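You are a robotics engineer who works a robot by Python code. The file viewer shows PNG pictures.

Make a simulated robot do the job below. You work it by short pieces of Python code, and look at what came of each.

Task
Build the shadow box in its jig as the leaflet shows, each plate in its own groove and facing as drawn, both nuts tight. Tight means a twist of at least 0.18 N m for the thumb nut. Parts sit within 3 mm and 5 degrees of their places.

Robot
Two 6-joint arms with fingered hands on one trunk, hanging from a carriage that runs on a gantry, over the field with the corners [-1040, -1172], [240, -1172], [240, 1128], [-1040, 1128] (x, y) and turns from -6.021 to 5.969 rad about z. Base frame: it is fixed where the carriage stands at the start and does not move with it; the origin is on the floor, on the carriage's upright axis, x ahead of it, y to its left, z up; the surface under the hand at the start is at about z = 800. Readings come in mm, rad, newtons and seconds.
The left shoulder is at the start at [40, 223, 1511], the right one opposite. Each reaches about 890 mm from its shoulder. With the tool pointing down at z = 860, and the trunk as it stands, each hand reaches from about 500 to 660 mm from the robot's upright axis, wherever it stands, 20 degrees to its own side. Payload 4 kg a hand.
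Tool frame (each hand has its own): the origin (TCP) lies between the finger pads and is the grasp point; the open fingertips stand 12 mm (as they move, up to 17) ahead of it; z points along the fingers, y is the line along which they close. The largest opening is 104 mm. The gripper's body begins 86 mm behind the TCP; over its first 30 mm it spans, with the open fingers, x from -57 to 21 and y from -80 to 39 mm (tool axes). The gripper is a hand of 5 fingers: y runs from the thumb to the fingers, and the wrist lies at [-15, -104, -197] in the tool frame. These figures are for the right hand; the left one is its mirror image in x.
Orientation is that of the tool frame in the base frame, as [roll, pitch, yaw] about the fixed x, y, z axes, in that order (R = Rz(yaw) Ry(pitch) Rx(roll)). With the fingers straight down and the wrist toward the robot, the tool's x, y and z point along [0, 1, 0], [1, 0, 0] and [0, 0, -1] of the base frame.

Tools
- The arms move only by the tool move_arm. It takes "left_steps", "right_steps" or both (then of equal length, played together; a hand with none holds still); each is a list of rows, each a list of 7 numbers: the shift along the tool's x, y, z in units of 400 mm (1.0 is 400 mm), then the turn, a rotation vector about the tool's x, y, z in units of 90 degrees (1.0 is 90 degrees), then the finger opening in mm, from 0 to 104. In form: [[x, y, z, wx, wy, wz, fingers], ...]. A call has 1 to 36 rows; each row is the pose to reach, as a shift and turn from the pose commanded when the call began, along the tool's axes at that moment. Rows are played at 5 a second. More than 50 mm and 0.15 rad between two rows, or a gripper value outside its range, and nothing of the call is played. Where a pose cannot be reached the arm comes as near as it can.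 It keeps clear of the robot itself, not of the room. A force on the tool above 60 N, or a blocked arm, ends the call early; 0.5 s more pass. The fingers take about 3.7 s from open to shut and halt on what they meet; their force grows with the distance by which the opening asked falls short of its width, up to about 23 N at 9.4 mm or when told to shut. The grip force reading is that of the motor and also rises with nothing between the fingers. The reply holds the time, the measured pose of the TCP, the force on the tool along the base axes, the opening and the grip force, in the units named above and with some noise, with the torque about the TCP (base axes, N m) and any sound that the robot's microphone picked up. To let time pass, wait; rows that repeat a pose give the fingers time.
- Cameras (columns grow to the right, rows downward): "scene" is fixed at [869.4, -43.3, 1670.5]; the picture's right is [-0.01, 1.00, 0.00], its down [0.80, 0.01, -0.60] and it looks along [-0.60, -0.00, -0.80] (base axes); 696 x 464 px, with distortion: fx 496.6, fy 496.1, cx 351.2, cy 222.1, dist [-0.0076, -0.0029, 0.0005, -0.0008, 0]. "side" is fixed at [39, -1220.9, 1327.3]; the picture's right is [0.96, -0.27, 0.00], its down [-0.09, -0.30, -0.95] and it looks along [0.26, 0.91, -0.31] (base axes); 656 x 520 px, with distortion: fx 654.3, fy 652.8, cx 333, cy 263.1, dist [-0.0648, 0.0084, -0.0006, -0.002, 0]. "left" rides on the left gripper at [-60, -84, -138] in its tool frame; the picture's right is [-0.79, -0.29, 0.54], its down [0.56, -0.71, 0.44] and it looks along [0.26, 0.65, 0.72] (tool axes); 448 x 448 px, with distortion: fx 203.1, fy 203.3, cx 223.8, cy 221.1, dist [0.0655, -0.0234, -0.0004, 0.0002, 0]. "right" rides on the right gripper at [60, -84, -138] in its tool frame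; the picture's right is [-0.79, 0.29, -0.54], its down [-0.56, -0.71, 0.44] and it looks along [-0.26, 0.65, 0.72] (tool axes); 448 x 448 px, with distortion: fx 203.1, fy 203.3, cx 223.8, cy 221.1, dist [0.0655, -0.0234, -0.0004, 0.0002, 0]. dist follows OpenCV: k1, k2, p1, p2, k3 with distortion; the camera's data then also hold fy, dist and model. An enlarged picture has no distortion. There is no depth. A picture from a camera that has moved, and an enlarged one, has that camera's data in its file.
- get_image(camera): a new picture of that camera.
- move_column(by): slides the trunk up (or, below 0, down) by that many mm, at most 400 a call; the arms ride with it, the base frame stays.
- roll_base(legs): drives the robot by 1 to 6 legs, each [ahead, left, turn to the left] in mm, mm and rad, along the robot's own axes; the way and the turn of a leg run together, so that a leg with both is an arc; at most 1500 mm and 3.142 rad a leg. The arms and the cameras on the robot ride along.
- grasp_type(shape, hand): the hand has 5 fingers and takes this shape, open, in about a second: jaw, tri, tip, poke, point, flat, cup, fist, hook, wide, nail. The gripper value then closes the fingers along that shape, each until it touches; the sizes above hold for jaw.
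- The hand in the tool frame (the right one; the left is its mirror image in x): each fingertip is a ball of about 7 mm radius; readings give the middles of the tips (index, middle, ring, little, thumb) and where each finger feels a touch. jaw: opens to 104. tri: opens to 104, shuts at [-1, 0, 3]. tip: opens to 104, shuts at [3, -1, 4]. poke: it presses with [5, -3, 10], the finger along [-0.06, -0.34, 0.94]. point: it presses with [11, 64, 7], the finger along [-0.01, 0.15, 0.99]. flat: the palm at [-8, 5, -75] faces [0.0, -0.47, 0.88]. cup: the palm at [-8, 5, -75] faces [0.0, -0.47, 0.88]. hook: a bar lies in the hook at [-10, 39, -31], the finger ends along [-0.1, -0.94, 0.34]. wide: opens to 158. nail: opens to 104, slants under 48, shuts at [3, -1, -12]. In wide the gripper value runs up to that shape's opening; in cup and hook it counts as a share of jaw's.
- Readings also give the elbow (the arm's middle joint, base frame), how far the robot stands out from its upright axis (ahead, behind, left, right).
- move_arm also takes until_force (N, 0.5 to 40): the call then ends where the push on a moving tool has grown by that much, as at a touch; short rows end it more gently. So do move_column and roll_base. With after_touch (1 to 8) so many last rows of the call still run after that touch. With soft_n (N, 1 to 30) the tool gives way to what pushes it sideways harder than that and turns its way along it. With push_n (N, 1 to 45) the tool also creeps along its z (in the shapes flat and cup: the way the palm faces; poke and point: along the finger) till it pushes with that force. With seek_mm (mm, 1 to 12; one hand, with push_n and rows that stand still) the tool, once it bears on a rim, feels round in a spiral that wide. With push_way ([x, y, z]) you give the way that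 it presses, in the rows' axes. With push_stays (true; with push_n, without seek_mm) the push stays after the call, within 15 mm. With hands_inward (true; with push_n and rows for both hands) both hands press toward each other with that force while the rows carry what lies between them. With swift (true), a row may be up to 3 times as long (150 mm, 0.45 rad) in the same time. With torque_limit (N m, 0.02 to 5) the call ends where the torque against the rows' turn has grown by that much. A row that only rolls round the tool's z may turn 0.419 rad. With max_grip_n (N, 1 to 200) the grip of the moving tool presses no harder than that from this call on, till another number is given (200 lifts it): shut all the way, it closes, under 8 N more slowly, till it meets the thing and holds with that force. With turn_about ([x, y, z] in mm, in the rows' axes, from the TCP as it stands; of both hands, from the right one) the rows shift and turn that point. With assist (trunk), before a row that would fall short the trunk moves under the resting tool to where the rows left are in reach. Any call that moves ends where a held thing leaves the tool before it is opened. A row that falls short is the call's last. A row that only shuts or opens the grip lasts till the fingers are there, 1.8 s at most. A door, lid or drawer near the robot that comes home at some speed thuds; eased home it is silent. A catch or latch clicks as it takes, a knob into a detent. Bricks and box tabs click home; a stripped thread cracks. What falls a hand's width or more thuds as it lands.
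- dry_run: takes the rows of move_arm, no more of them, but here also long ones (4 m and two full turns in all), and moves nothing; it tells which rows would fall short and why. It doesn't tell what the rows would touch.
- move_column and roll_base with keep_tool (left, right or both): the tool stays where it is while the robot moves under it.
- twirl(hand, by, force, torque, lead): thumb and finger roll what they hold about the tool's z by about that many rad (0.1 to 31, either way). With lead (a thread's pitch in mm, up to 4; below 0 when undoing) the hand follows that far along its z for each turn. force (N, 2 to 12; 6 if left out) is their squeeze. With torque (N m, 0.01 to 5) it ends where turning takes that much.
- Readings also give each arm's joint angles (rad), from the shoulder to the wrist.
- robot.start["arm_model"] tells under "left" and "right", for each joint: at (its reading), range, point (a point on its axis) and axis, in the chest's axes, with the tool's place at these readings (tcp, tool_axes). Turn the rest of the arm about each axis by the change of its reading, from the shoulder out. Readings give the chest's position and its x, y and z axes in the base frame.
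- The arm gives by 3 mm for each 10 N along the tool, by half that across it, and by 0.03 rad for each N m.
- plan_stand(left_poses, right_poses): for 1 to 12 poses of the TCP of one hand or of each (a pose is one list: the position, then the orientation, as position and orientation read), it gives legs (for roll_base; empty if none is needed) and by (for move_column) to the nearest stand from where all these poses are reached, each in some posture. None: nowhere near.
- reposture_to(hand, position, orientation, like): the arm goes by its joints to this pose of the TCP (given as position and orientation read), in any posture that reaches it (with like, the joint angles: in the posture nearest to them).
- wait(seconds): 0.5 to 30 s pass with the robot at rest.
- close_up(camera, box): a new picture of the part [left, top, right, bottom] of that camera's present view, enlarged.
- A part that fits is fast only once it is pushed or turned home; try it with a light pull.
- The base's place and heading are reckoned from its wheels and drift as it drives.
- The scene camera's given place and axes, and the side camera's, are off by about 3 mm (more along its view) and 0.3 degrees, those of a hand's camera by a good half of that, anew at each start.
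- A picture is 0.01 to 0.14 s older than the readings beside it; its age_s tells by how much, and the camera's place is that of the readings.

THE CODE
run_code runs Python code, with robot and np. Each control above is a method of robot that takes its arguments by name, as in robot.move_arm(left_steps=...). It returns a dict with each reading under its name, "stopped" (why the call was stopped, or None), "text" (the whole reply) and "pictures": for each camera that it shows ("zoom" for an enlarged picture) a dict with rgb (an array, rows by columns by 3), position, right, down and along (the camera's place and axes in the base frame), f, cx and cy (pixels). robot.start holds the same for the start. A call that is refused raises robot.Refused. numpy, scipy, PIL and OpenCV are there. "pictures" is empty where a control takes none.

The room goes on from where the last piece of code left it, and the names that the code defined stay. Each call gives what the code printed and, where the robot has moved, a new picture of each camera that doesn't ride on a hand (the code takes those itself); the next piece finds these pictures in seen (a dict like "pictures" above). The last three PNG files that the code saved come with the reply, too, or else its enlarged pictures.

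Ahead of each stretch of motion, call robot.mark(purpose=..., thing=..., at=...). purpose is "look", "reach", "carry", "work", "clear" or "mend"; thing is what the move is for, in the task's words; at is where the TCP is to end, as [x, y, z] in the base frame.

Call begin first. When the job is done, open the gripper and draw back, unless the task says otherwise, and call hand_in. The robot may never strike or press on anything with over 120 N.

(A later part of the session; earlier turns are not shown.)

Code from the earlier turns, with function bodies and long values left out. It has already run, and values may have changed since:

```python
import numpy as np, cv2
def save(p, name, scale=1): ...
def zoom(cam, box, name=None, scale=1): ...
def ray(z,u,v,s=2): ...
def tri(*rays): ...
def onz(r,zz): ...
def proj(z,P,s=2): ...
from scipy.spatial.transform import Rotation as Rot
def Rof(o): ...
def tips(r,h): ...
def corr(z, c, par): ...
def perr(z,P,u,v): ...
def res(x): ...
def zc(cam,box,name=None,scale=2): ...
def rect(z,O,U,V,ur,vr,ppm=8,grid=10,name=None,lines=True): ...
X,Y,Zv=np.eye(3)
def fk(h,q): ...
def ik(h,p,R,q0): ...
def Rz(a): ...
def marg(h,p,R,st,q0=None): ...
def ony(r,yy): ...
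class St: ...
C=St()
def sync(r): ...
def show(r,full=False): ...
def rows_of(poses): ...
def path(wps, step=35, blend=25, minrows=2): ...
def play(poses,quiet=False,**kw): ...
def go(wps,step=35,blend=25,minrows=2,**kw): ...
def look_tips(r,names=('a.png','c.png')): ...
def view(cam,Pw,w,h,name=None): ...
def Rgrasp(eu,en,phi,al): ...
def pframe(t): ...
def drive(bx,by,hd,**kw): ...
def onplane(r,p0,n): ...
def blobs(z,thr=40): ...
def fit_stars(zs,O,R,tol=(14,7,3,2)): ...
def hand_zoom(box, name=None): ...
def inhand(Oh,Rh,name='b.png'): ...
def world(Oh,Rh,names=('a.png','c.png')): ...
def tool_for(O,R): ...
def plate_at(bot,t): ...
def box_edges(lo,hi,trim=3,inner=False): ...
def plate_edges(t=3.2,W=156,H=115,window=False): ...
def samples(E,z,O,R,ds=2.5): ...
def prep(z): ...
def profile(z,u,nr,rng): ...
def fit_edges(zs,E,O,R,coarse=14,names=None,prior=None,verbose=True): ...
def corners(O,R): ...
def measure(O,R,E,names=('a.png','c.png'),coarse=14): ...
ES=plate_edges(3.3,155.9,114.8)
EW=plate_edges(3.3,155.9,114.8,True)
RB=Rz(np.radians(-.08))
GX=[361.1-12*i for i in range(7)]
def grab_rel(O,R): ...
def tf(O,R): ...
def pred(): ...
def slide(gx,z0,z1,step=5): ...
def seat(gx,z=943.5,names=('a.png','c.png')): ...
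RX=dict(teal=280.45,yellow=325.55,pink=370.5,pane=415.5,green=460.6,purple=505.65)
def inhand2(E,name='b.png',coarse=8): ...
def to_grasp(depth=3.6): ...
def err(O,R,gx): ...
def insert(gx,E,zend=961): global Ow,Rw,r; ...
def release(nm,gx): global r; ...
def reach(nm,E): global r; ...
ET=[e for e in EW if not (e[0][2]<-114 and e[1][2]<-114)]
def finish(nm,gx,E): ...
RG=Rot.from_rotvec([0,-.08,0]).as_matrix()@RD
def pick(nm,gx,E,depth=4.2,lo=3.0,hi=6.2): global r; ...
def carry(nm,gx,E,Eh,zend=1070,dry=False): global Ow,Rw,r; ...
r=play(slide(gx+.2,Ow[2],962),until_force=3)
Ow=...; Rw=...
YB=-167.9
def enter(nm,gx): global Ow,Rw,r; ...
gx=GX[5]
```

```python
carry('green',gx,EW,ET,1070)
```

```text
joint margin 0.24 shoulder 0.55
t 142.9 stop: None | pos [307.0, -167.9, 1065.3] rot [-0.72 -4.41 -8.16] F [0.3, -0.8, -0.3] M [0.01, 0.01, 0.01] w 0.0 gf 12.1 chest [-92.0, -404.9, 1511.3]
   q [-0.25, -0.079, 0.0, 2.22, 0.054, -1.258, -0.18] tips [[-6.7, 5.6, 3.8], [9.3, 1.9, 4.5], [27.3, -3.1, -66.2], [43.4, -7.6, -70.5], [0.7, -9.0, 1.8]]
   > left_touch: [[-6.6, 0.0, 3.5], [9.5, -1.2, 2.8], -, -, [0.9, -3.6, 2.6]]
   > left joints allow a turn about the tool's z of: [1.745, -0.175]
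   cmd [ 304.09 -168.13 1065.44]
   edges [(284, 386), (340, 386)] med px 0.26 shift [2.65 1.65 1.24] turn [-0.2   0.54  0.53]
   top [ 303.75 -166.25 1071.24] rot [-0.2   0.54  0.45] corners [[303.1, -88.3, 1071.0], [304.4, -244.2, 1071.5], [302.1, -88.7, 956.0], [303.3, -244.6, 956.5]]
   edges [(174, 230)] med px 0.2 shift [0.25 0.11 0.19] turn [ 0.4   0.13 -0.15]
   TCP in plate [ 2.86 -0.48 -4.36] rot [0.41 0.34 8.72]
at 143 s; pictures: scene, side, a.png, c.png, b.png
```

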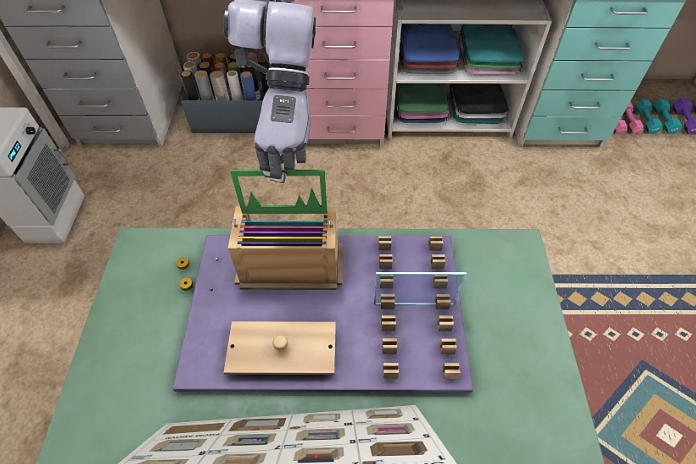

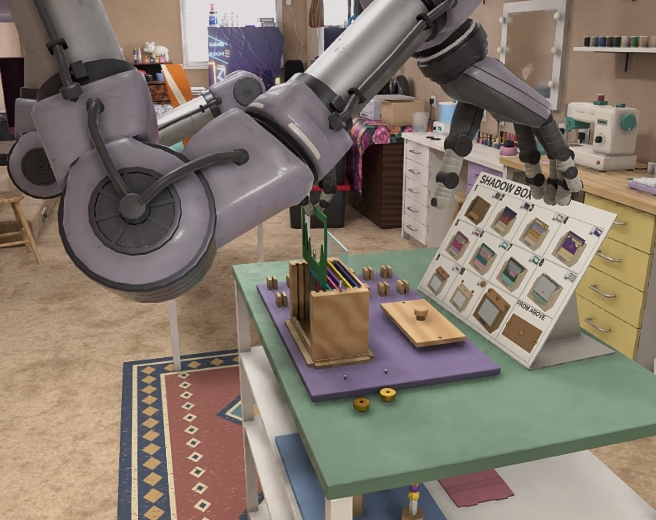

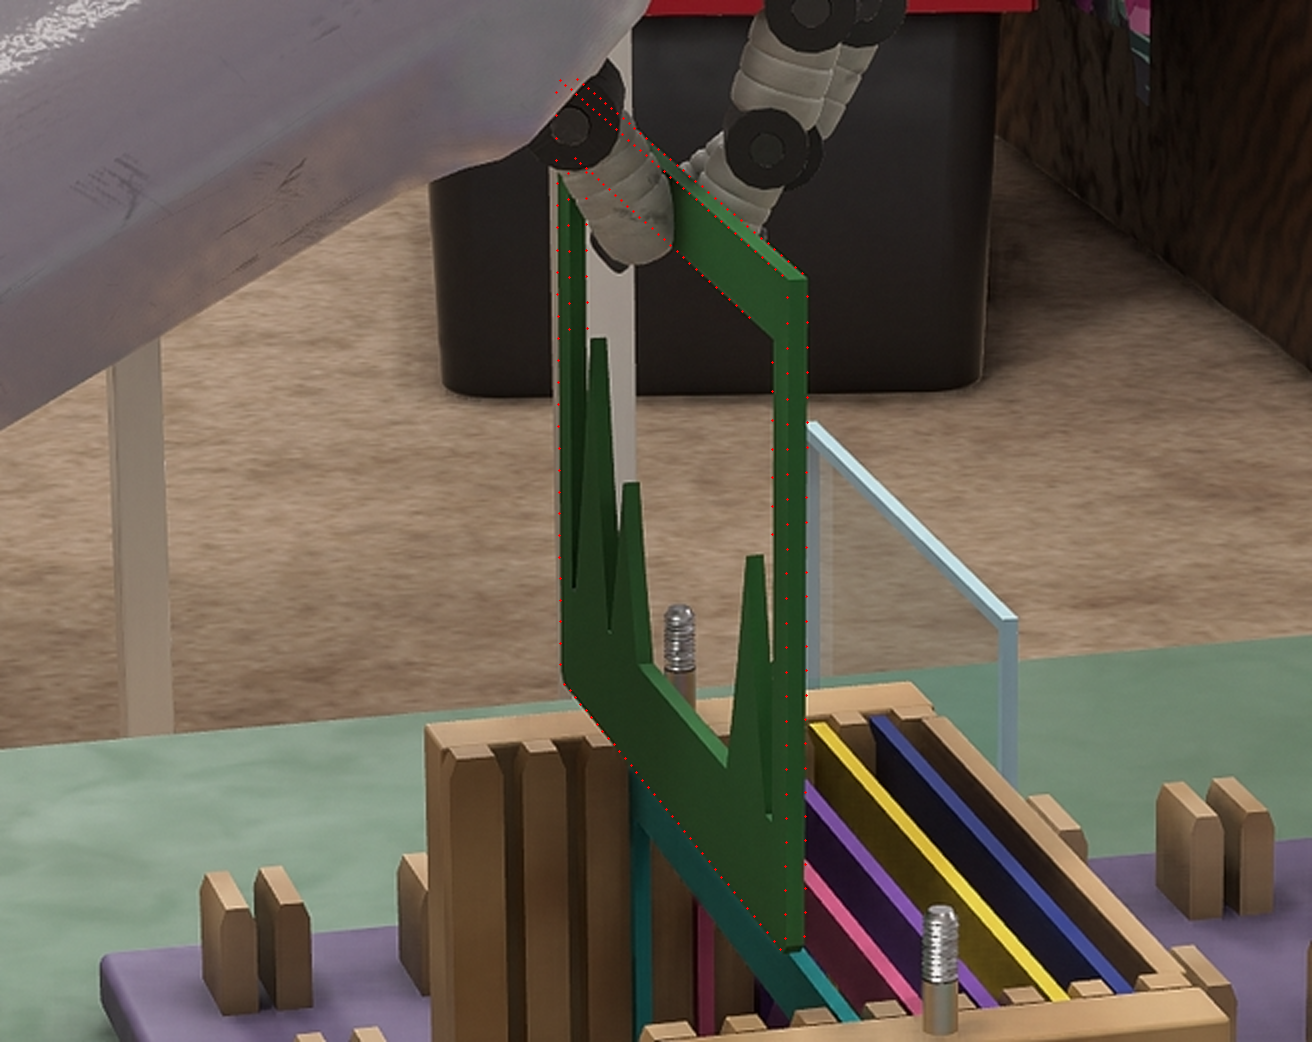

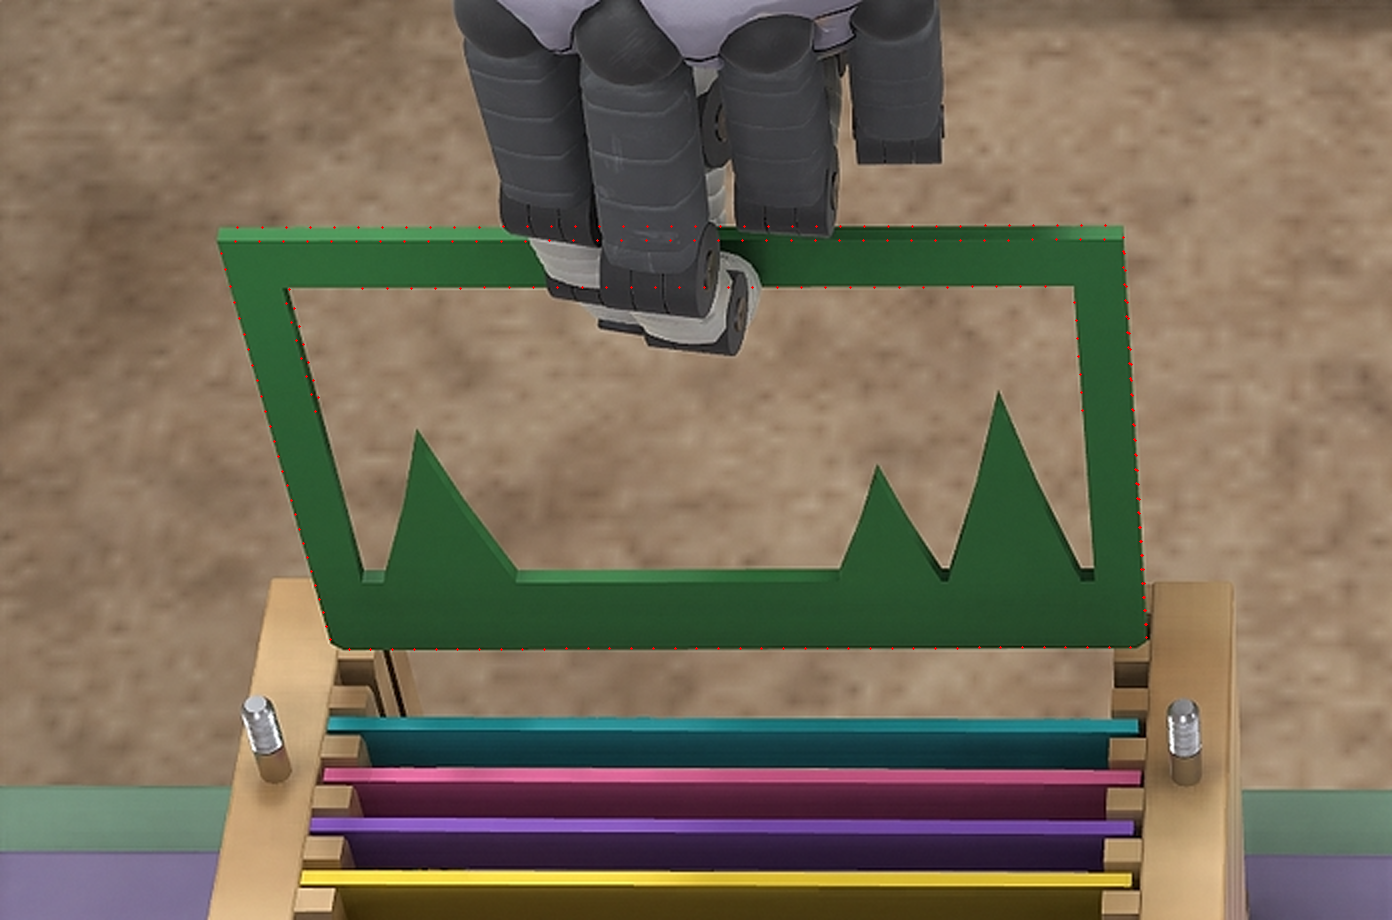

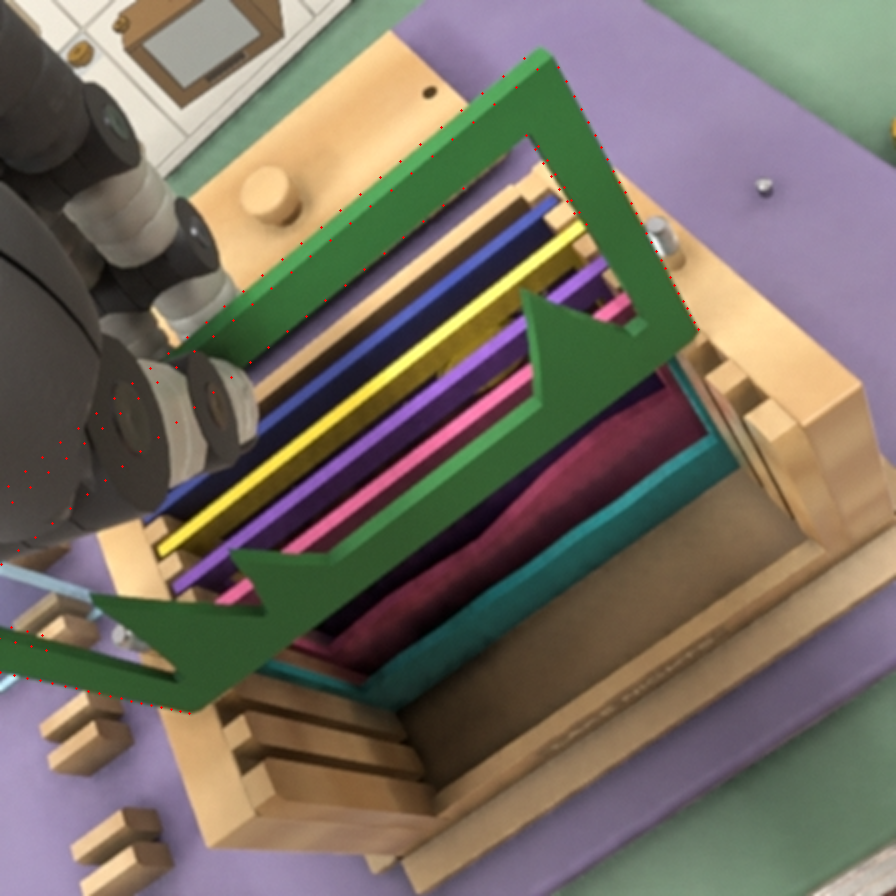

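```python
enter('green',gx-.1)
```

```text
t 148.1 stop: None | pos [303.4, -168.7, 955.0] rot [-0.55 -4.88 -8.8 ] F [-0.5, -0.2, -0.9] M [-0.02, -0.02, 0.03] w 0.0 gf 11.6 chest [-91.9, -405.0, 1511.3]
   q [-0.297, -0.052, 0.0, 1.899, 0.101, -0.885, -0.218] tips [[-6.7, 5.6, 3.8], [9.3, 1.9, 4.5], [27.3, -3.1, -66.2], [43.4, -7.6, -70.5], [-0.2, -8.5, 2.9]]
   > left_touch: [[-7.4, -0.2, 2.8], [9.2, -1.6, 2.9], -, -, [0.6, -3.9, 3.1]]
   > left joints allow a turn about the tool's z of: [2.094, -0.349]
   cmd [ 301.57 -169.76  955.55]
t 149.6 stop: None | pos [303.6, -168.7, 955.4] rot [-0.72 -4.81 -8.79] F [1.1, 0.2, -0.4] M [-0.01, 0.01, -0.01] w 21.4 gf 0.0 chest [-91.9, -405.0, 1511.3]
   q [-0.297, -0.052, 0.0, 1.901, 0.099, -0.885, -0.218] tips [[-6.8, 17.3, 3.6], [10.4, 16.6, 3.7], [25.5, -7.7, -55.9], [41.3, -10.1, -62.2], [-0.1, -19.0, 3.4]]
   > left_mean force: [0.08, -0.15, 0.01]
   > right_mean force: [0.03, 0.08, -0.18]
   > left joints allow a turn about the tool's z of: [2.094, -0.349]
   cmd [ 301.57 -169.76  955.55]
   edges [(94, 106), (86, 106)] med px 0.19 shift [ 0.36 -0.35  0.3 ] turn [-0.11  0.76 -0.12]
   seat: ends [[301.6, -90.3, 943.7], [301.1, -246.3, 944.0]]
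at 150 s; pictures: scene, side, a.png, c.png
```

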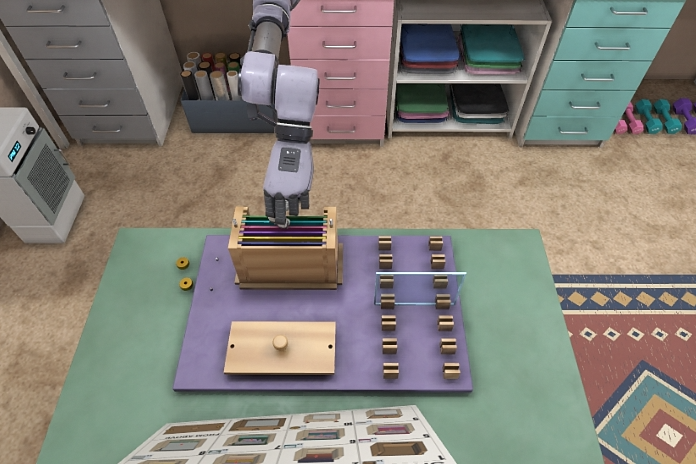

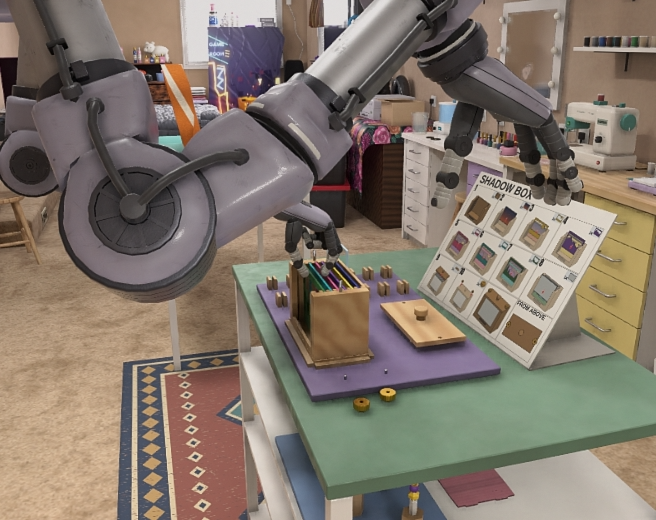

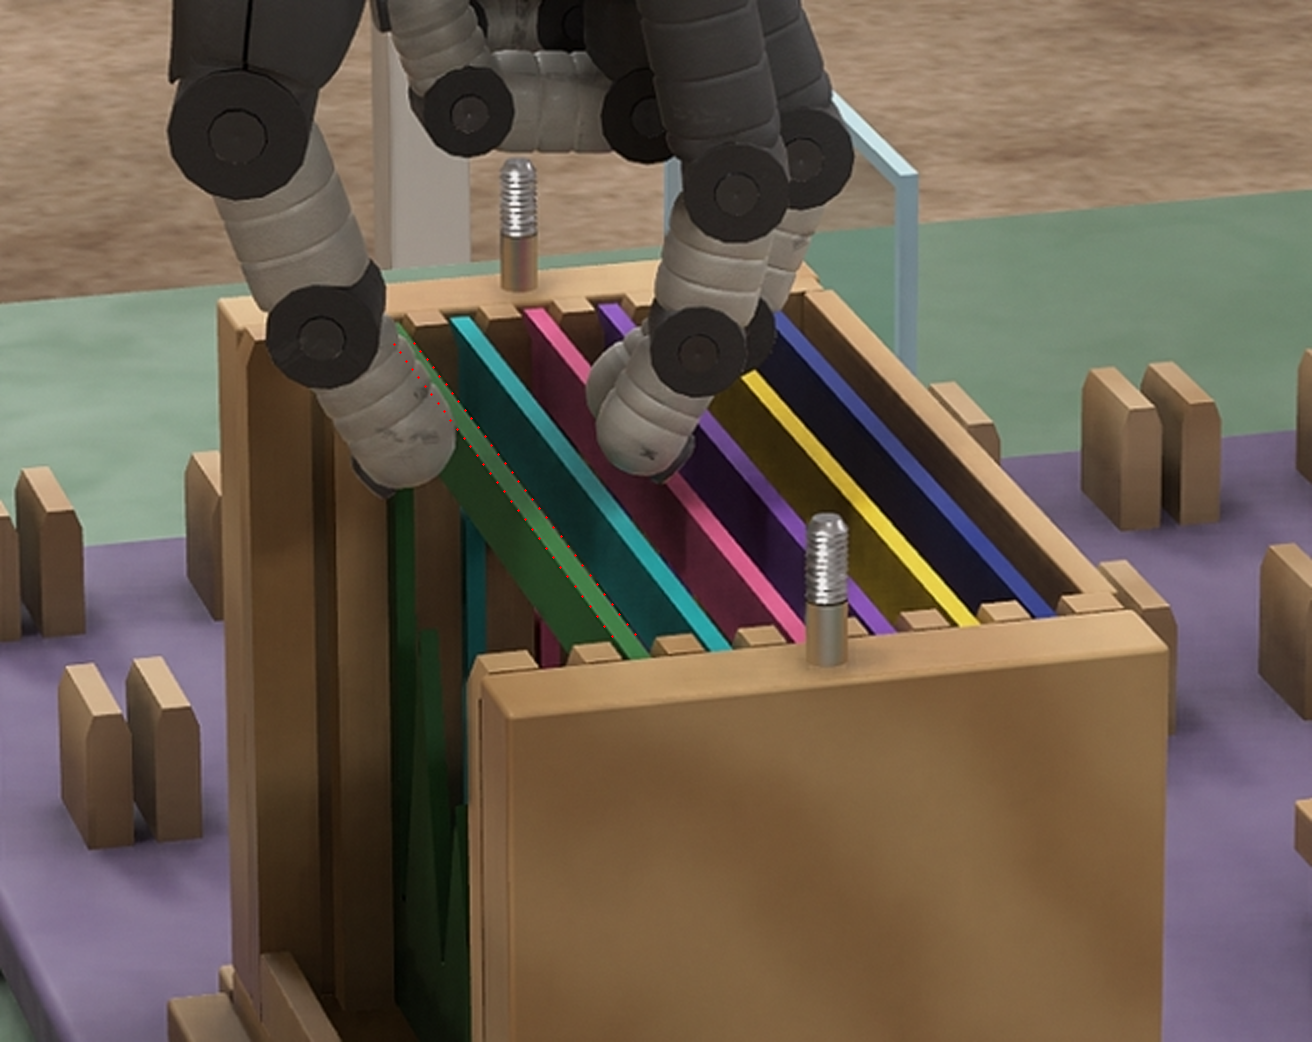

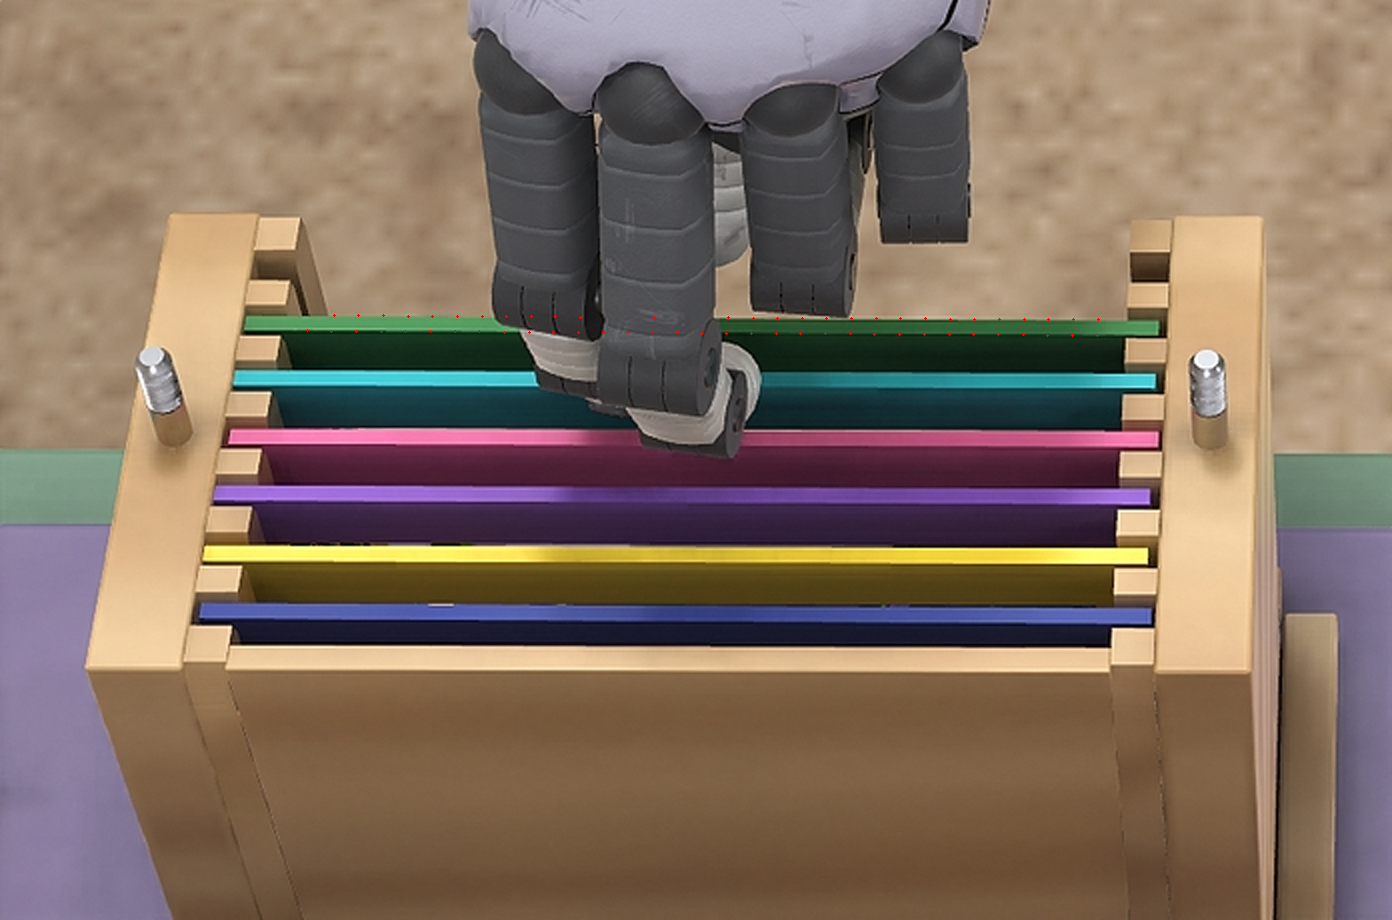

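```python
z=zc('scene',[365,255,475,325]); rect(z,[417.2,0,0],Y,Zv,(160,-5),(936,810),7,grid=10,lines=False,name='a.png')
gx=GX[6]
EP=list(ES)
for s in (-1,1):
    EP.append((np.array([s*1.65,-70,-3]),np.array([s*1.65,70,-3]),s*X,s*X))
    EP.append((np.array([s*1.65,-70,-111.8]),np.array([s*1.65,70,-111.8]),s*X,s*X))
    for k in (-1,1): EP.append((np.array([s*1.65,k*75,-8]),np.array([s*1.65,k*75,-107]),s*X,s*X))
reach('pane',EP)
```

```text
t 152.5 stop: None | pos [416.1, 77.5, 946.9] rot [-0.11 -4.33  0.25] F [-1.0, -0.3, 0.5] M [0.03, 0.0, -0.01] w 21.4 gf 0.0 chest [-91.9, -405.0, 1511.3]
   q [0.087, 0.492, 0.0, 1.314, 0.614, -0.717, -0.175] tips [[-6.8, 17.3, 3.6], [10.4, 16.6, 3.7], [26.8, -7.3, -55.3], [41.3, -10.1, -62.2], [-0.1, -19.0, 3.4]]
   > left joints allow a turn about the tool's z of: [1.047, -2.269]
   cmd [416.7   77.55 946.  ]
   edges [(265, 412)] med px 0.2 shift [-0.33 -0.36 -0.9 ] turn [-0.65  0.28  0.1 ]
   TCP in plate [ 1.79  0.4  13.71] rot [ 0.29 -0.65 -0.07]
at 152 s; pictures: scene, side, a.png, b.png
```

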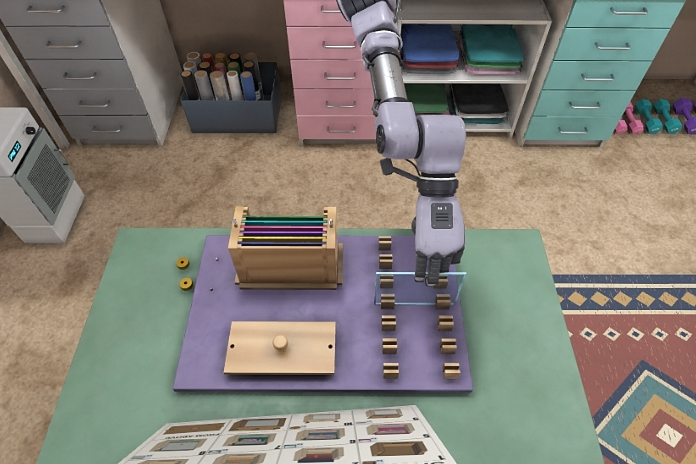

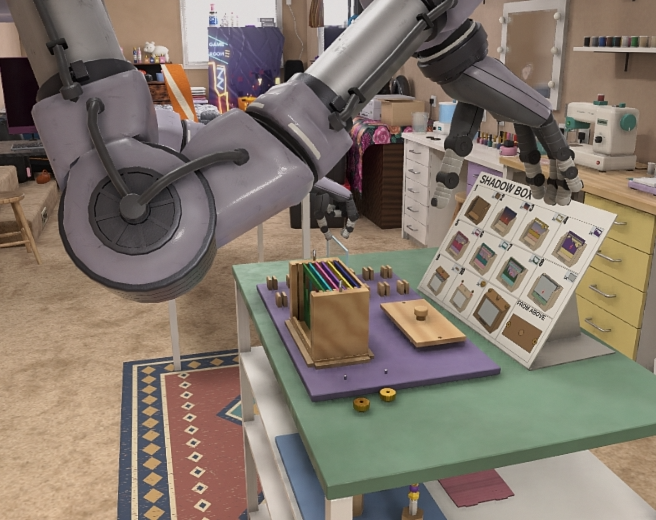

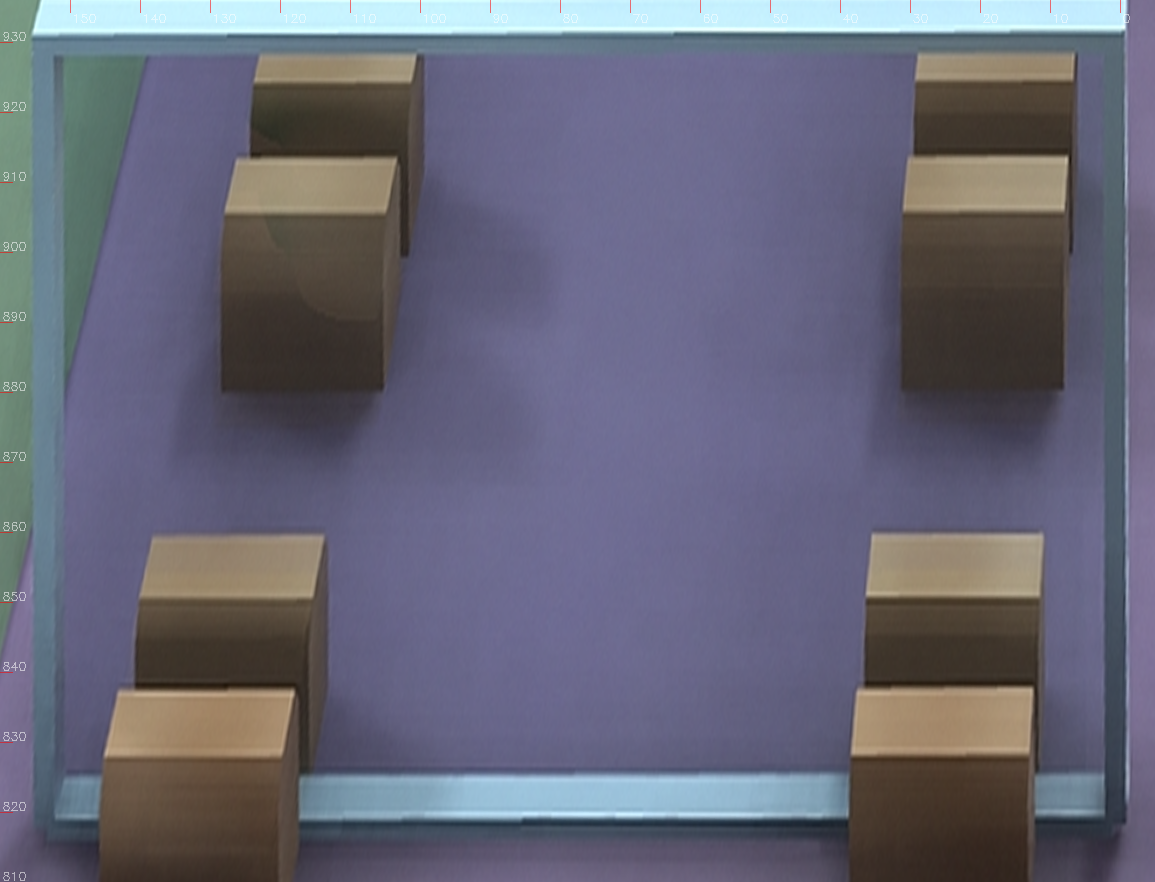

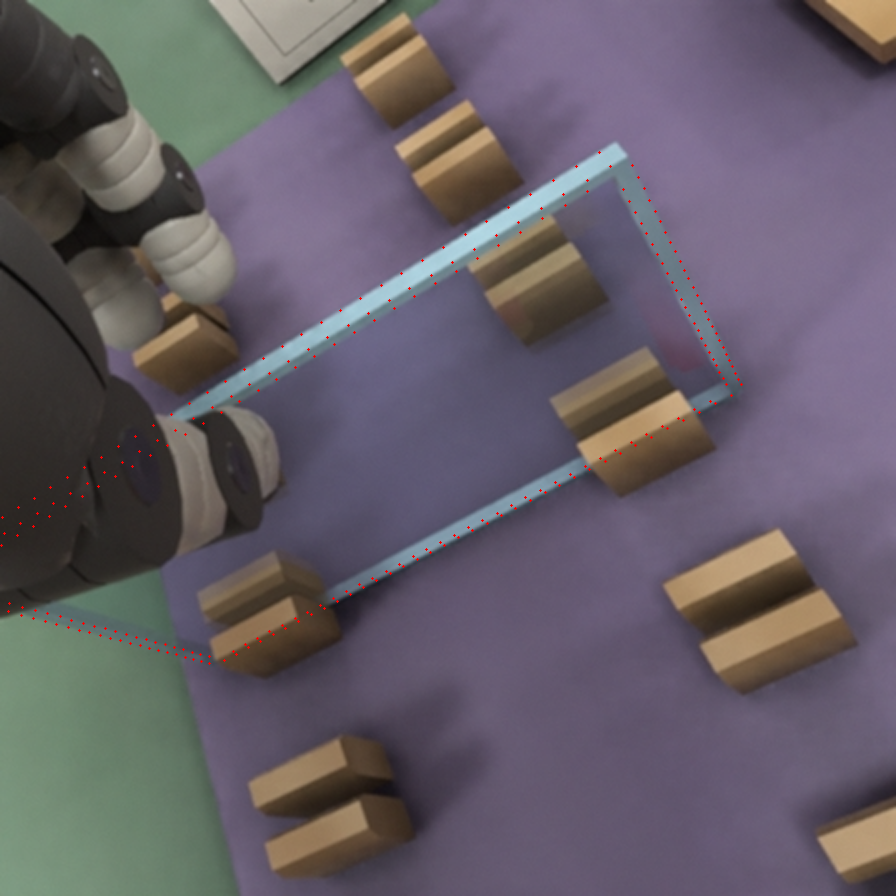

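```python
pick('pane',gx,EP,depth=6.5,lo=4.5,hi=10)
```

```text
t 155.5 stop: None | pos [415.0, 77.8, 925.7] rot [-0.11 -4.33  0.25] F [1.0, 0.1, 0.0] M [-0.01, 0.02, -0.01] w 0.2 gf 12.0 chest [-91.9, -405.0, 1511.3]
   q [0.113, 0.468, 0.0, 1.232, 0.63, -0.672, -0.234] tips [[-5.7, 4.1, 3.8], [9.8, 4.2, 3.0], [26.1, -7.0, -63.2], [42.1, -9.3, -68.3], [-0.1, -9.4, 1.2]]
   > left_mean force: [0.12, -0.06, -0.28]
   > left_touch: [[-6.0, -1.6, 4.3], [10.3, -0.9, 3.1], -, -, [0.3, -3.8, 3.0]]
   > right_mean force: [-0.03, 0.03, 0.21]
   > left joints allow a turn about the tool's z of: [0.873, -2.269]
   cmd [416.21  77.15 925.79]
   edges [(220, 375)] med px 0.16 shift [-0.14 -2.96 -0.81] turn [-1.37 -0.07 -0.28]
   TCP in plate [ 3.9   0.03 -7.19] rot [ 0.2  -2.02  0.21]
t 157.5 stop: None | pos [413.4, 77.1, 959.9] rot [-0.05 -4.33  0.24] F [0.2, -0.1, -0.5] M [-0.01, 0.04, 0.01] w 0.1 gf 11.8 chest [-91.9, -405.0, 1511.3]
   q [0.07, 0.51, 0.0, 1.37, 0.6, -0.749, -0.134] tips [[-5.7, 4.1, 3.8], [9.8, 4.2, 3.0], [27.1, -5.1, -66.2], [43.5, -7.8, -71.5], [-0.1, -9.4, 1.2]]
   > left_touch: [[-6.5, -0.4, 3.4], [10.1, -1.3, 3.4], -, -, [0.2, -4.2, 3.5]]
   > left joints allow a turn about the tool's z of: [1.222, -2.443]
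   cmd [416.21  77.15 959.79]
   edges [(222, 376)] med px 0.15 shift [-0.3   1.25  1.65] turn [ 2.6   1.08 -1.52]
   TCP in plate [ 2.84  0.17 -5.49] rot [1.19 0.57 1.78]
at 158 s; pictures: scene, side, a.png, b.png
```

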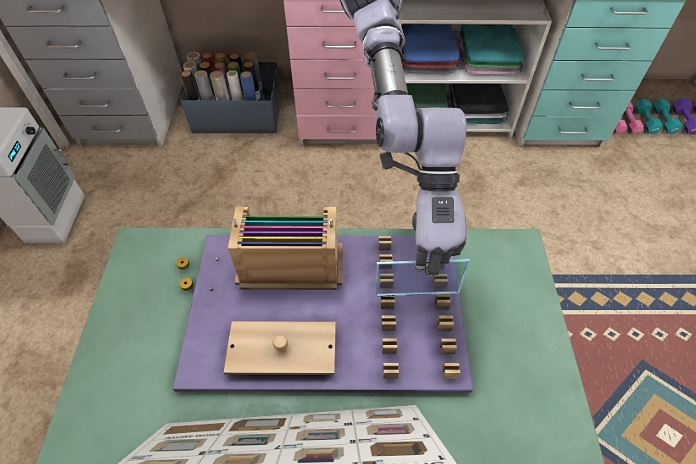

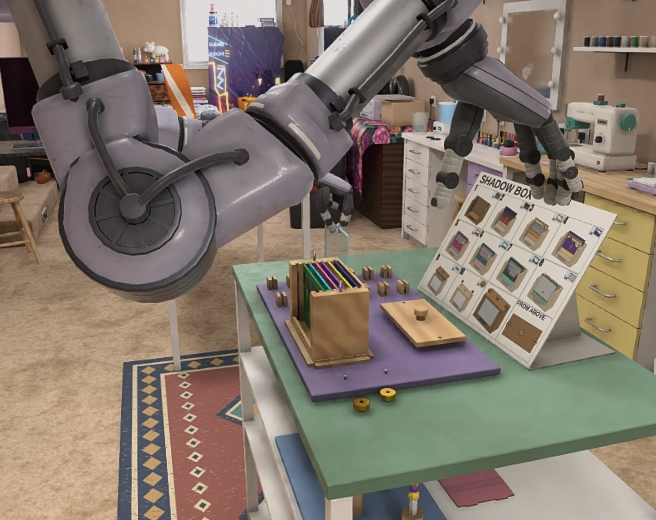

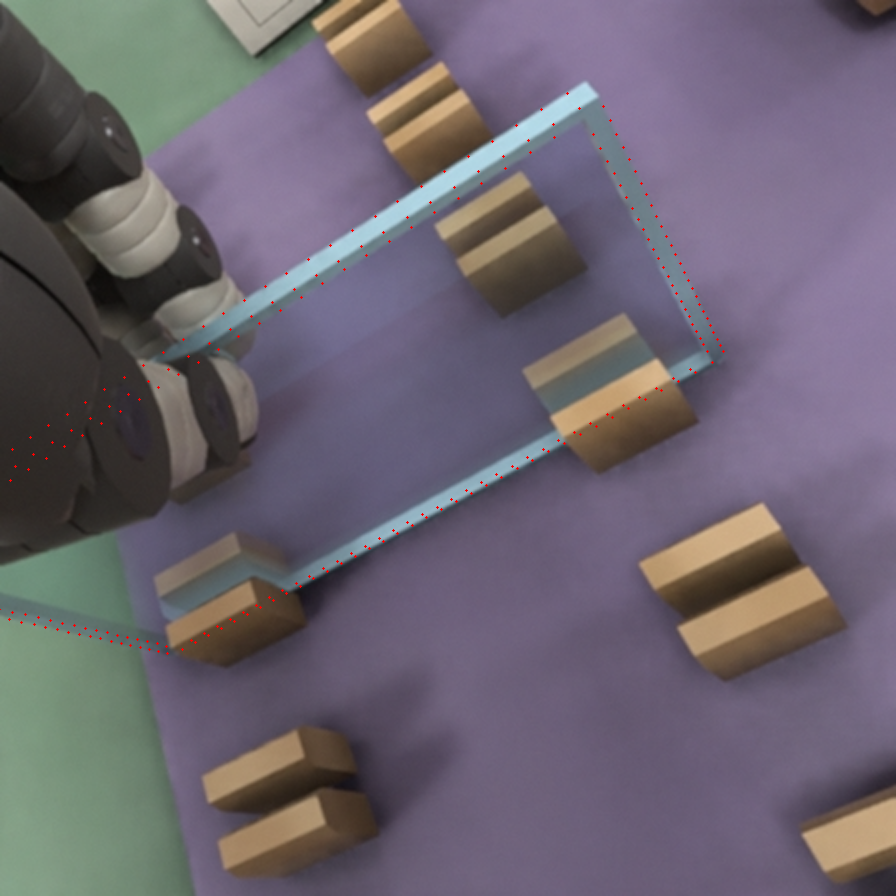

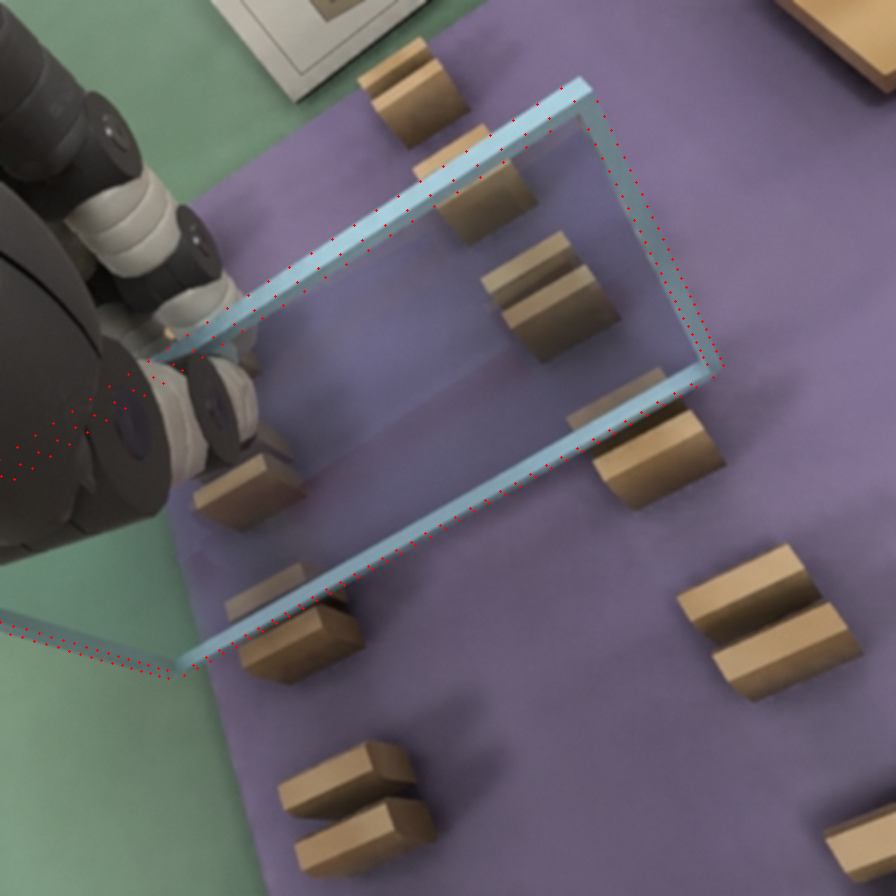

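```python
for e in EP: print(e)
O0,R0=C.Oc.copy(),C.Rc.copy()
for th in (2.0,2.5):
    k=th/ (2*abs(EP[0][0][1])) if abs(EP[0][0][1])<5 else None
    print(k)
```

```text
(array([  -1.65,  -74.95, -114.8 ]), array([  -1.65,   74.95, -114.8 ]), array([-1., -0., -0.]), array([-0., -0., -1.]))
(array([ -1.65, -74.95,   0.  ]), array([-1.65, 74.95,  0.  ]), array([-1., -0., -0.]), array([0., 0., 1.]))
(array([   1.65,  -74.95, -114.8 ]), array([   1.65,   74.95, -114.8 ]), array([1., 0., 0.]), array([-0., -0., -1.]))
(array([  1.65, -74.95,   0.  ]), array([ 1.65, 74.95,  0.  ]), array([1., 0., 0.]), array([0., 0., 1.]))
(array([  -1.65,  -77.95, -111.8 ]), array([ -1.65, -77.95,  -3.  ]), array([-1., -0., -0.]), array([-0., -1., -0.]))
(array([  -1.65,   77.95, -111.8 ]), array([-1.65, 77.95, -3.  ]), array([-1., -0., -0.]), array([0., 1., 0.]))
(array([   1.65,  -77.95, -111.8 ]), array([  1.65, -77.95,  -3.  ]), array([1., 0., 0.]), array([-0., -1., -0.]))
(array([   1.65,   77.95, -111.8 ]), array([ 1.65, 77.95, -3.  ]), array([1., 0., 0.]), array([0., 1., 0.]))
(array([ -1.65, -70.  ,  -3.  ]), array([-1.65, 70.  , -3.  ]), array([-1., -0., -0.]), array([-1., -0., -0.]))
(array([  -1.65,  -70.  , -111.8 ]), array([  -1.65,   70.  , -111.8 ]), array([-1., -0., -0.]), array([-1., -0., -0.]))
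(array([ -1.65, -75.  ,  -8.  ]), array([  -1.65,  -75.  , -107.  ]), array([-1., -0., -0.]), array([-1., -0., -0.]))
(array([-1.65, 75.  , -8.  ]), array([  -1.65,   75.  , -107.  ]), array([-1., -0., -0.]), array([-1., -0., -0.]))
(array([  1.65, -70.  ,  -3.  ]), array([ 1.65, 70.  , -3.  ]), array([1., 0., 0.]), array([1., 0., 0.]))
(array([   1.65,  -70.  , -111.8 ]), array([   1.65,   70.  , -111.8 ]), array([1., 0., 0.]), array([1., 0., 0.]))
(array([  1.65, -75.  ,  -8.  ]), array([   1.65,  -75.  , -107.  ]), array([1., 0., 0.]), array([1., 0., 0.]))
(array([ 1.65, 75.  , -8.  ]), array([   1.65,   75.  , -107.  ]), array([1., 0., 0.]), array([1., 0., 0.]))
None
None
at 158 s; pictures: none, as the robot has not moved
```

```python
def pane_model(th,rim):
    out=[]
    for p,q,a,b in EP:
        p=p.copy();q=q.copy()
        for v in (p,q):
            v[0]=np.sign(v[0])*th/2
        if np.allclose(a,b):
            if p[2]==q[2]:
                zz=-rim if p[2]>-50 else -114.8+rim; p[2]=q[2]=zz
            else:
                p[1]=q[1]=np.sign(p[1])*(77.95-rim)
        out.append((p,q,a,b))
    return out
z=hand_zoom([190,190,380,380])
for th,rim,nm in ((2,1,None),(2,2,'a.png'),(2.5,1.5,'b.png'),(3,1,'c.png'),(3,1.5,None),(3,2,None)):
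    O,R=fit_edges([z],pane_model(th,rim),C.Oc,C.Rc,5,[nm]); print(th,rim,'   TCP in plate',R.T@(-O),'rot',np.degrees(Rot.from_matrix(RG@R).as_rotvec()))
```

```text
edges [(221, 370)] med px 0.33 shift [ 0.18 -1.51 -2.67] turn [-0.47 -0.09  0.18]
2 1    TCP in plate [ 4.52 -0.09 -8.05] rot [1.11 0.1  1.6 ]
   edges [(178, 369)] med px 0.16 shift [ 1.68 -0.3  -1.77] turn [0.31 0.09 0.05]
2 2    TCP in plate [ 3.29 -1.57 -7.16] rot [1.3  0.88 1.73]
   edges [(217, 372)] med px 0.27 shift [1.89 1.34 1.03] turn [0.48 0.19 0.1 ]
2.5 1.5    TCP in plate [ 1.4  -1.67 -4.52] rot [1.4  1.05 1.7 ]
   edges [(267, 372)] med px 0.37 shift [ 0.19 -1.17 -2.35] turn [-0.6  -0.09  0.15]
3 1    TCP in plate [ 4.13 -0.09 -7.76] rot [ 1.11 -0.03  1.63]
   edges [(208, 372)] med px 0.3 shift [2.06 0.92 0.9 ] turn [0.14 0.12 0.37]
3 1.5    TCP in plate [ 1.8  -1.85 -4.62] rot [1.34 0.71 1.42]
   edges [(201, 375)] med px 0.26 shift [ 0.07 -0.46 -0.94] turn [-0.18 -0.01  0.18]
3 2    TCP in plate [ 3.36  0.07 -6.39] rot [1.19 0.39 1.6 ]
at 158 s; pictures: a.png, b.png, c.png
```

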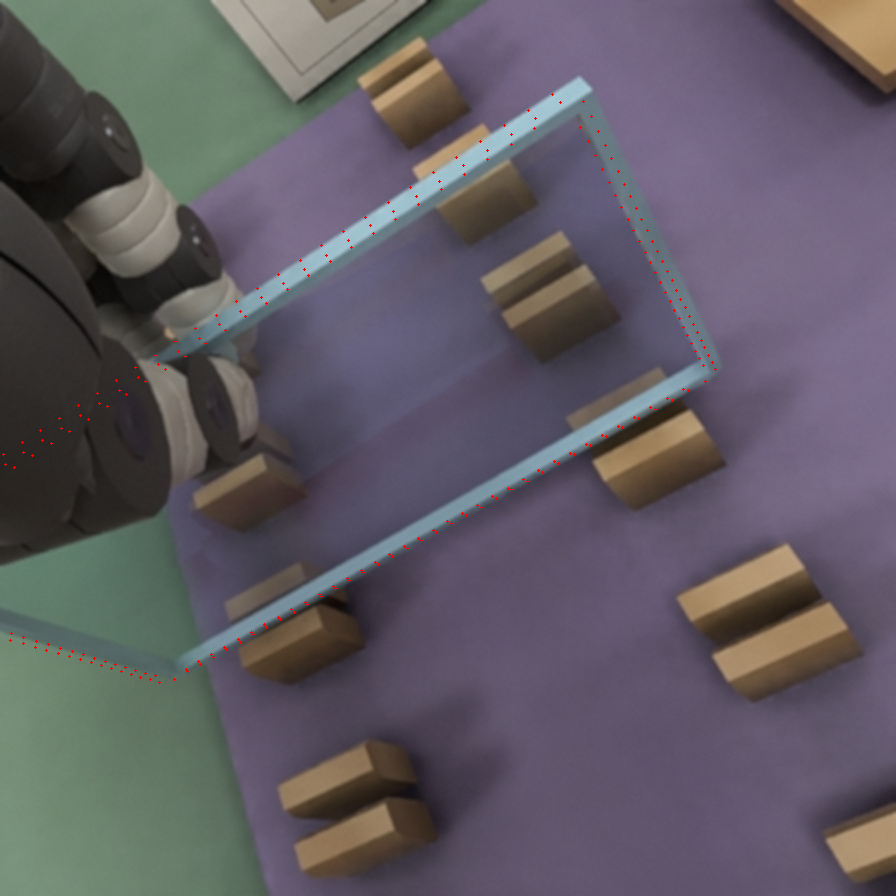

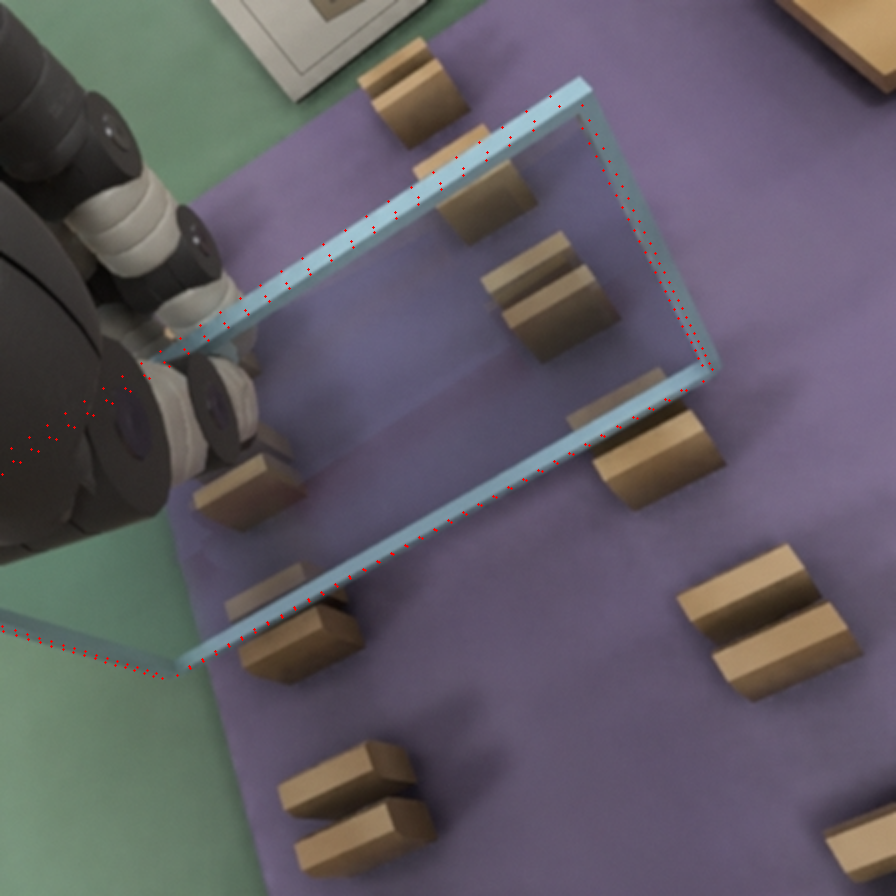

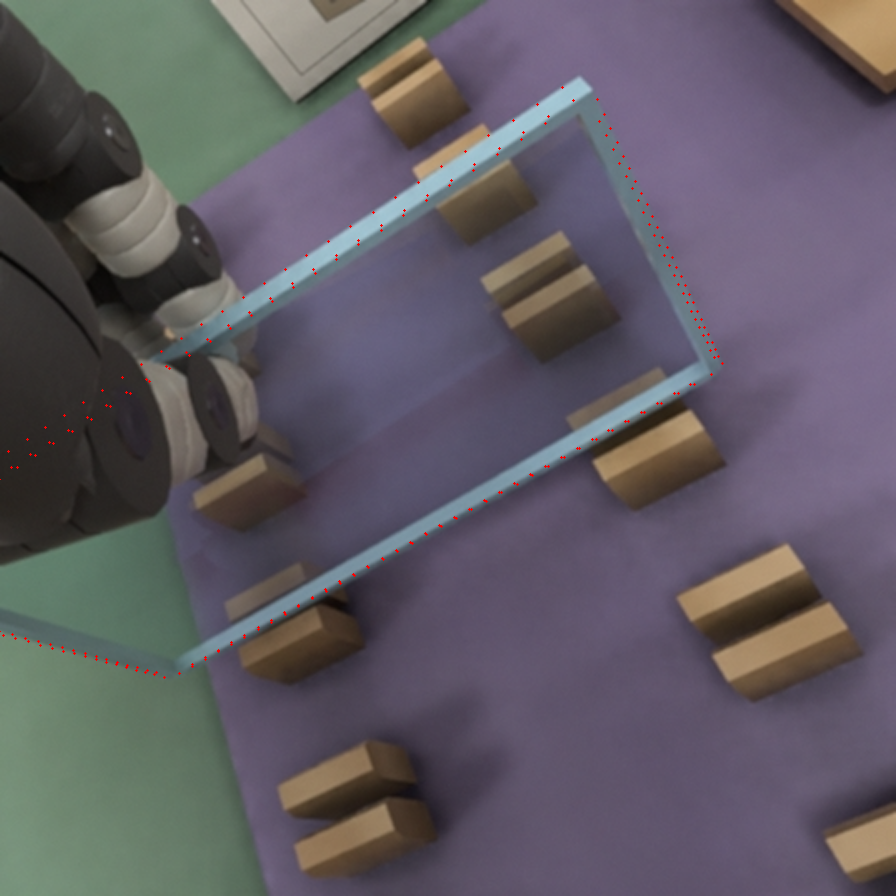

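```python
EP2=pane_model(3.2,2.0)
inhand2(EP2,'b.png',5)
carry('pane',gx,EP2,EP2,1070)
```

```text
edges [(192, 375)] med px 0.18 shift [ 0.01 -0.32 -0.69] turn [-0.19  0.03  0.11]
   TCP in plate [ 3.2   0.14 -6.15] rot [1.23 0.39 1.67]
   joint margin 0.22 shoulder 0.6
t 161.8 stop: None | pos [293.8, -168.0, 1063.7] rot [-1.37 -4.89 -1.19] F [0.2, 0.1, 0.2] M [-0.03, 0.03, 0.0] w 0.8 gf 12.1 chest [-91.9, -405.0, 1511.3]
   q [-0.295, -0.147, 0.0, 2.234, -0.049, -1.206, -0.108] tips [[-5.7, 4.1, 3.8], [9.8, 4.2, 3.0], [27.1, -5.1, -66.2], [43.5, -7.8, -71.5], [-0.1, -9.4, 1.2]]
   > left_touch: [[-5.6, -0.5, 3.4], [9.5, -0.7, 2.8], -, -, [0.2, -2.2, 2.7]]
   > left joints allow a turn about the tool's z of: [1.745, 0.0]
   cmd [ 292.3  -167.77 1063.85]
   edges [(318, 496), (319, 496)] med px 0.35 shift [3.81 0.35 0.34] turn [-0.52  0.51  0.15]
   top [ 292.91 -167.55 1070.34] rot [-0.52  0.51  0.07] corners [[292.8, -89.6, 1069.6], [293.0, -245.5, 1071.1], [291.8, -90.6, 954.6], [292.0, -246.6, 956.1]]
   edges [(195, 371)] med px 0.16 shift [-1.43 -2.7  -4.68] turn [-0.32 -0.31  0.3 ]
   TCP in plate [  6.27   1.47 -10.64] rot [0.94 0.07 1.35]
at 162 s; pictures: scene, side, a.png, c.png, b.png
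```

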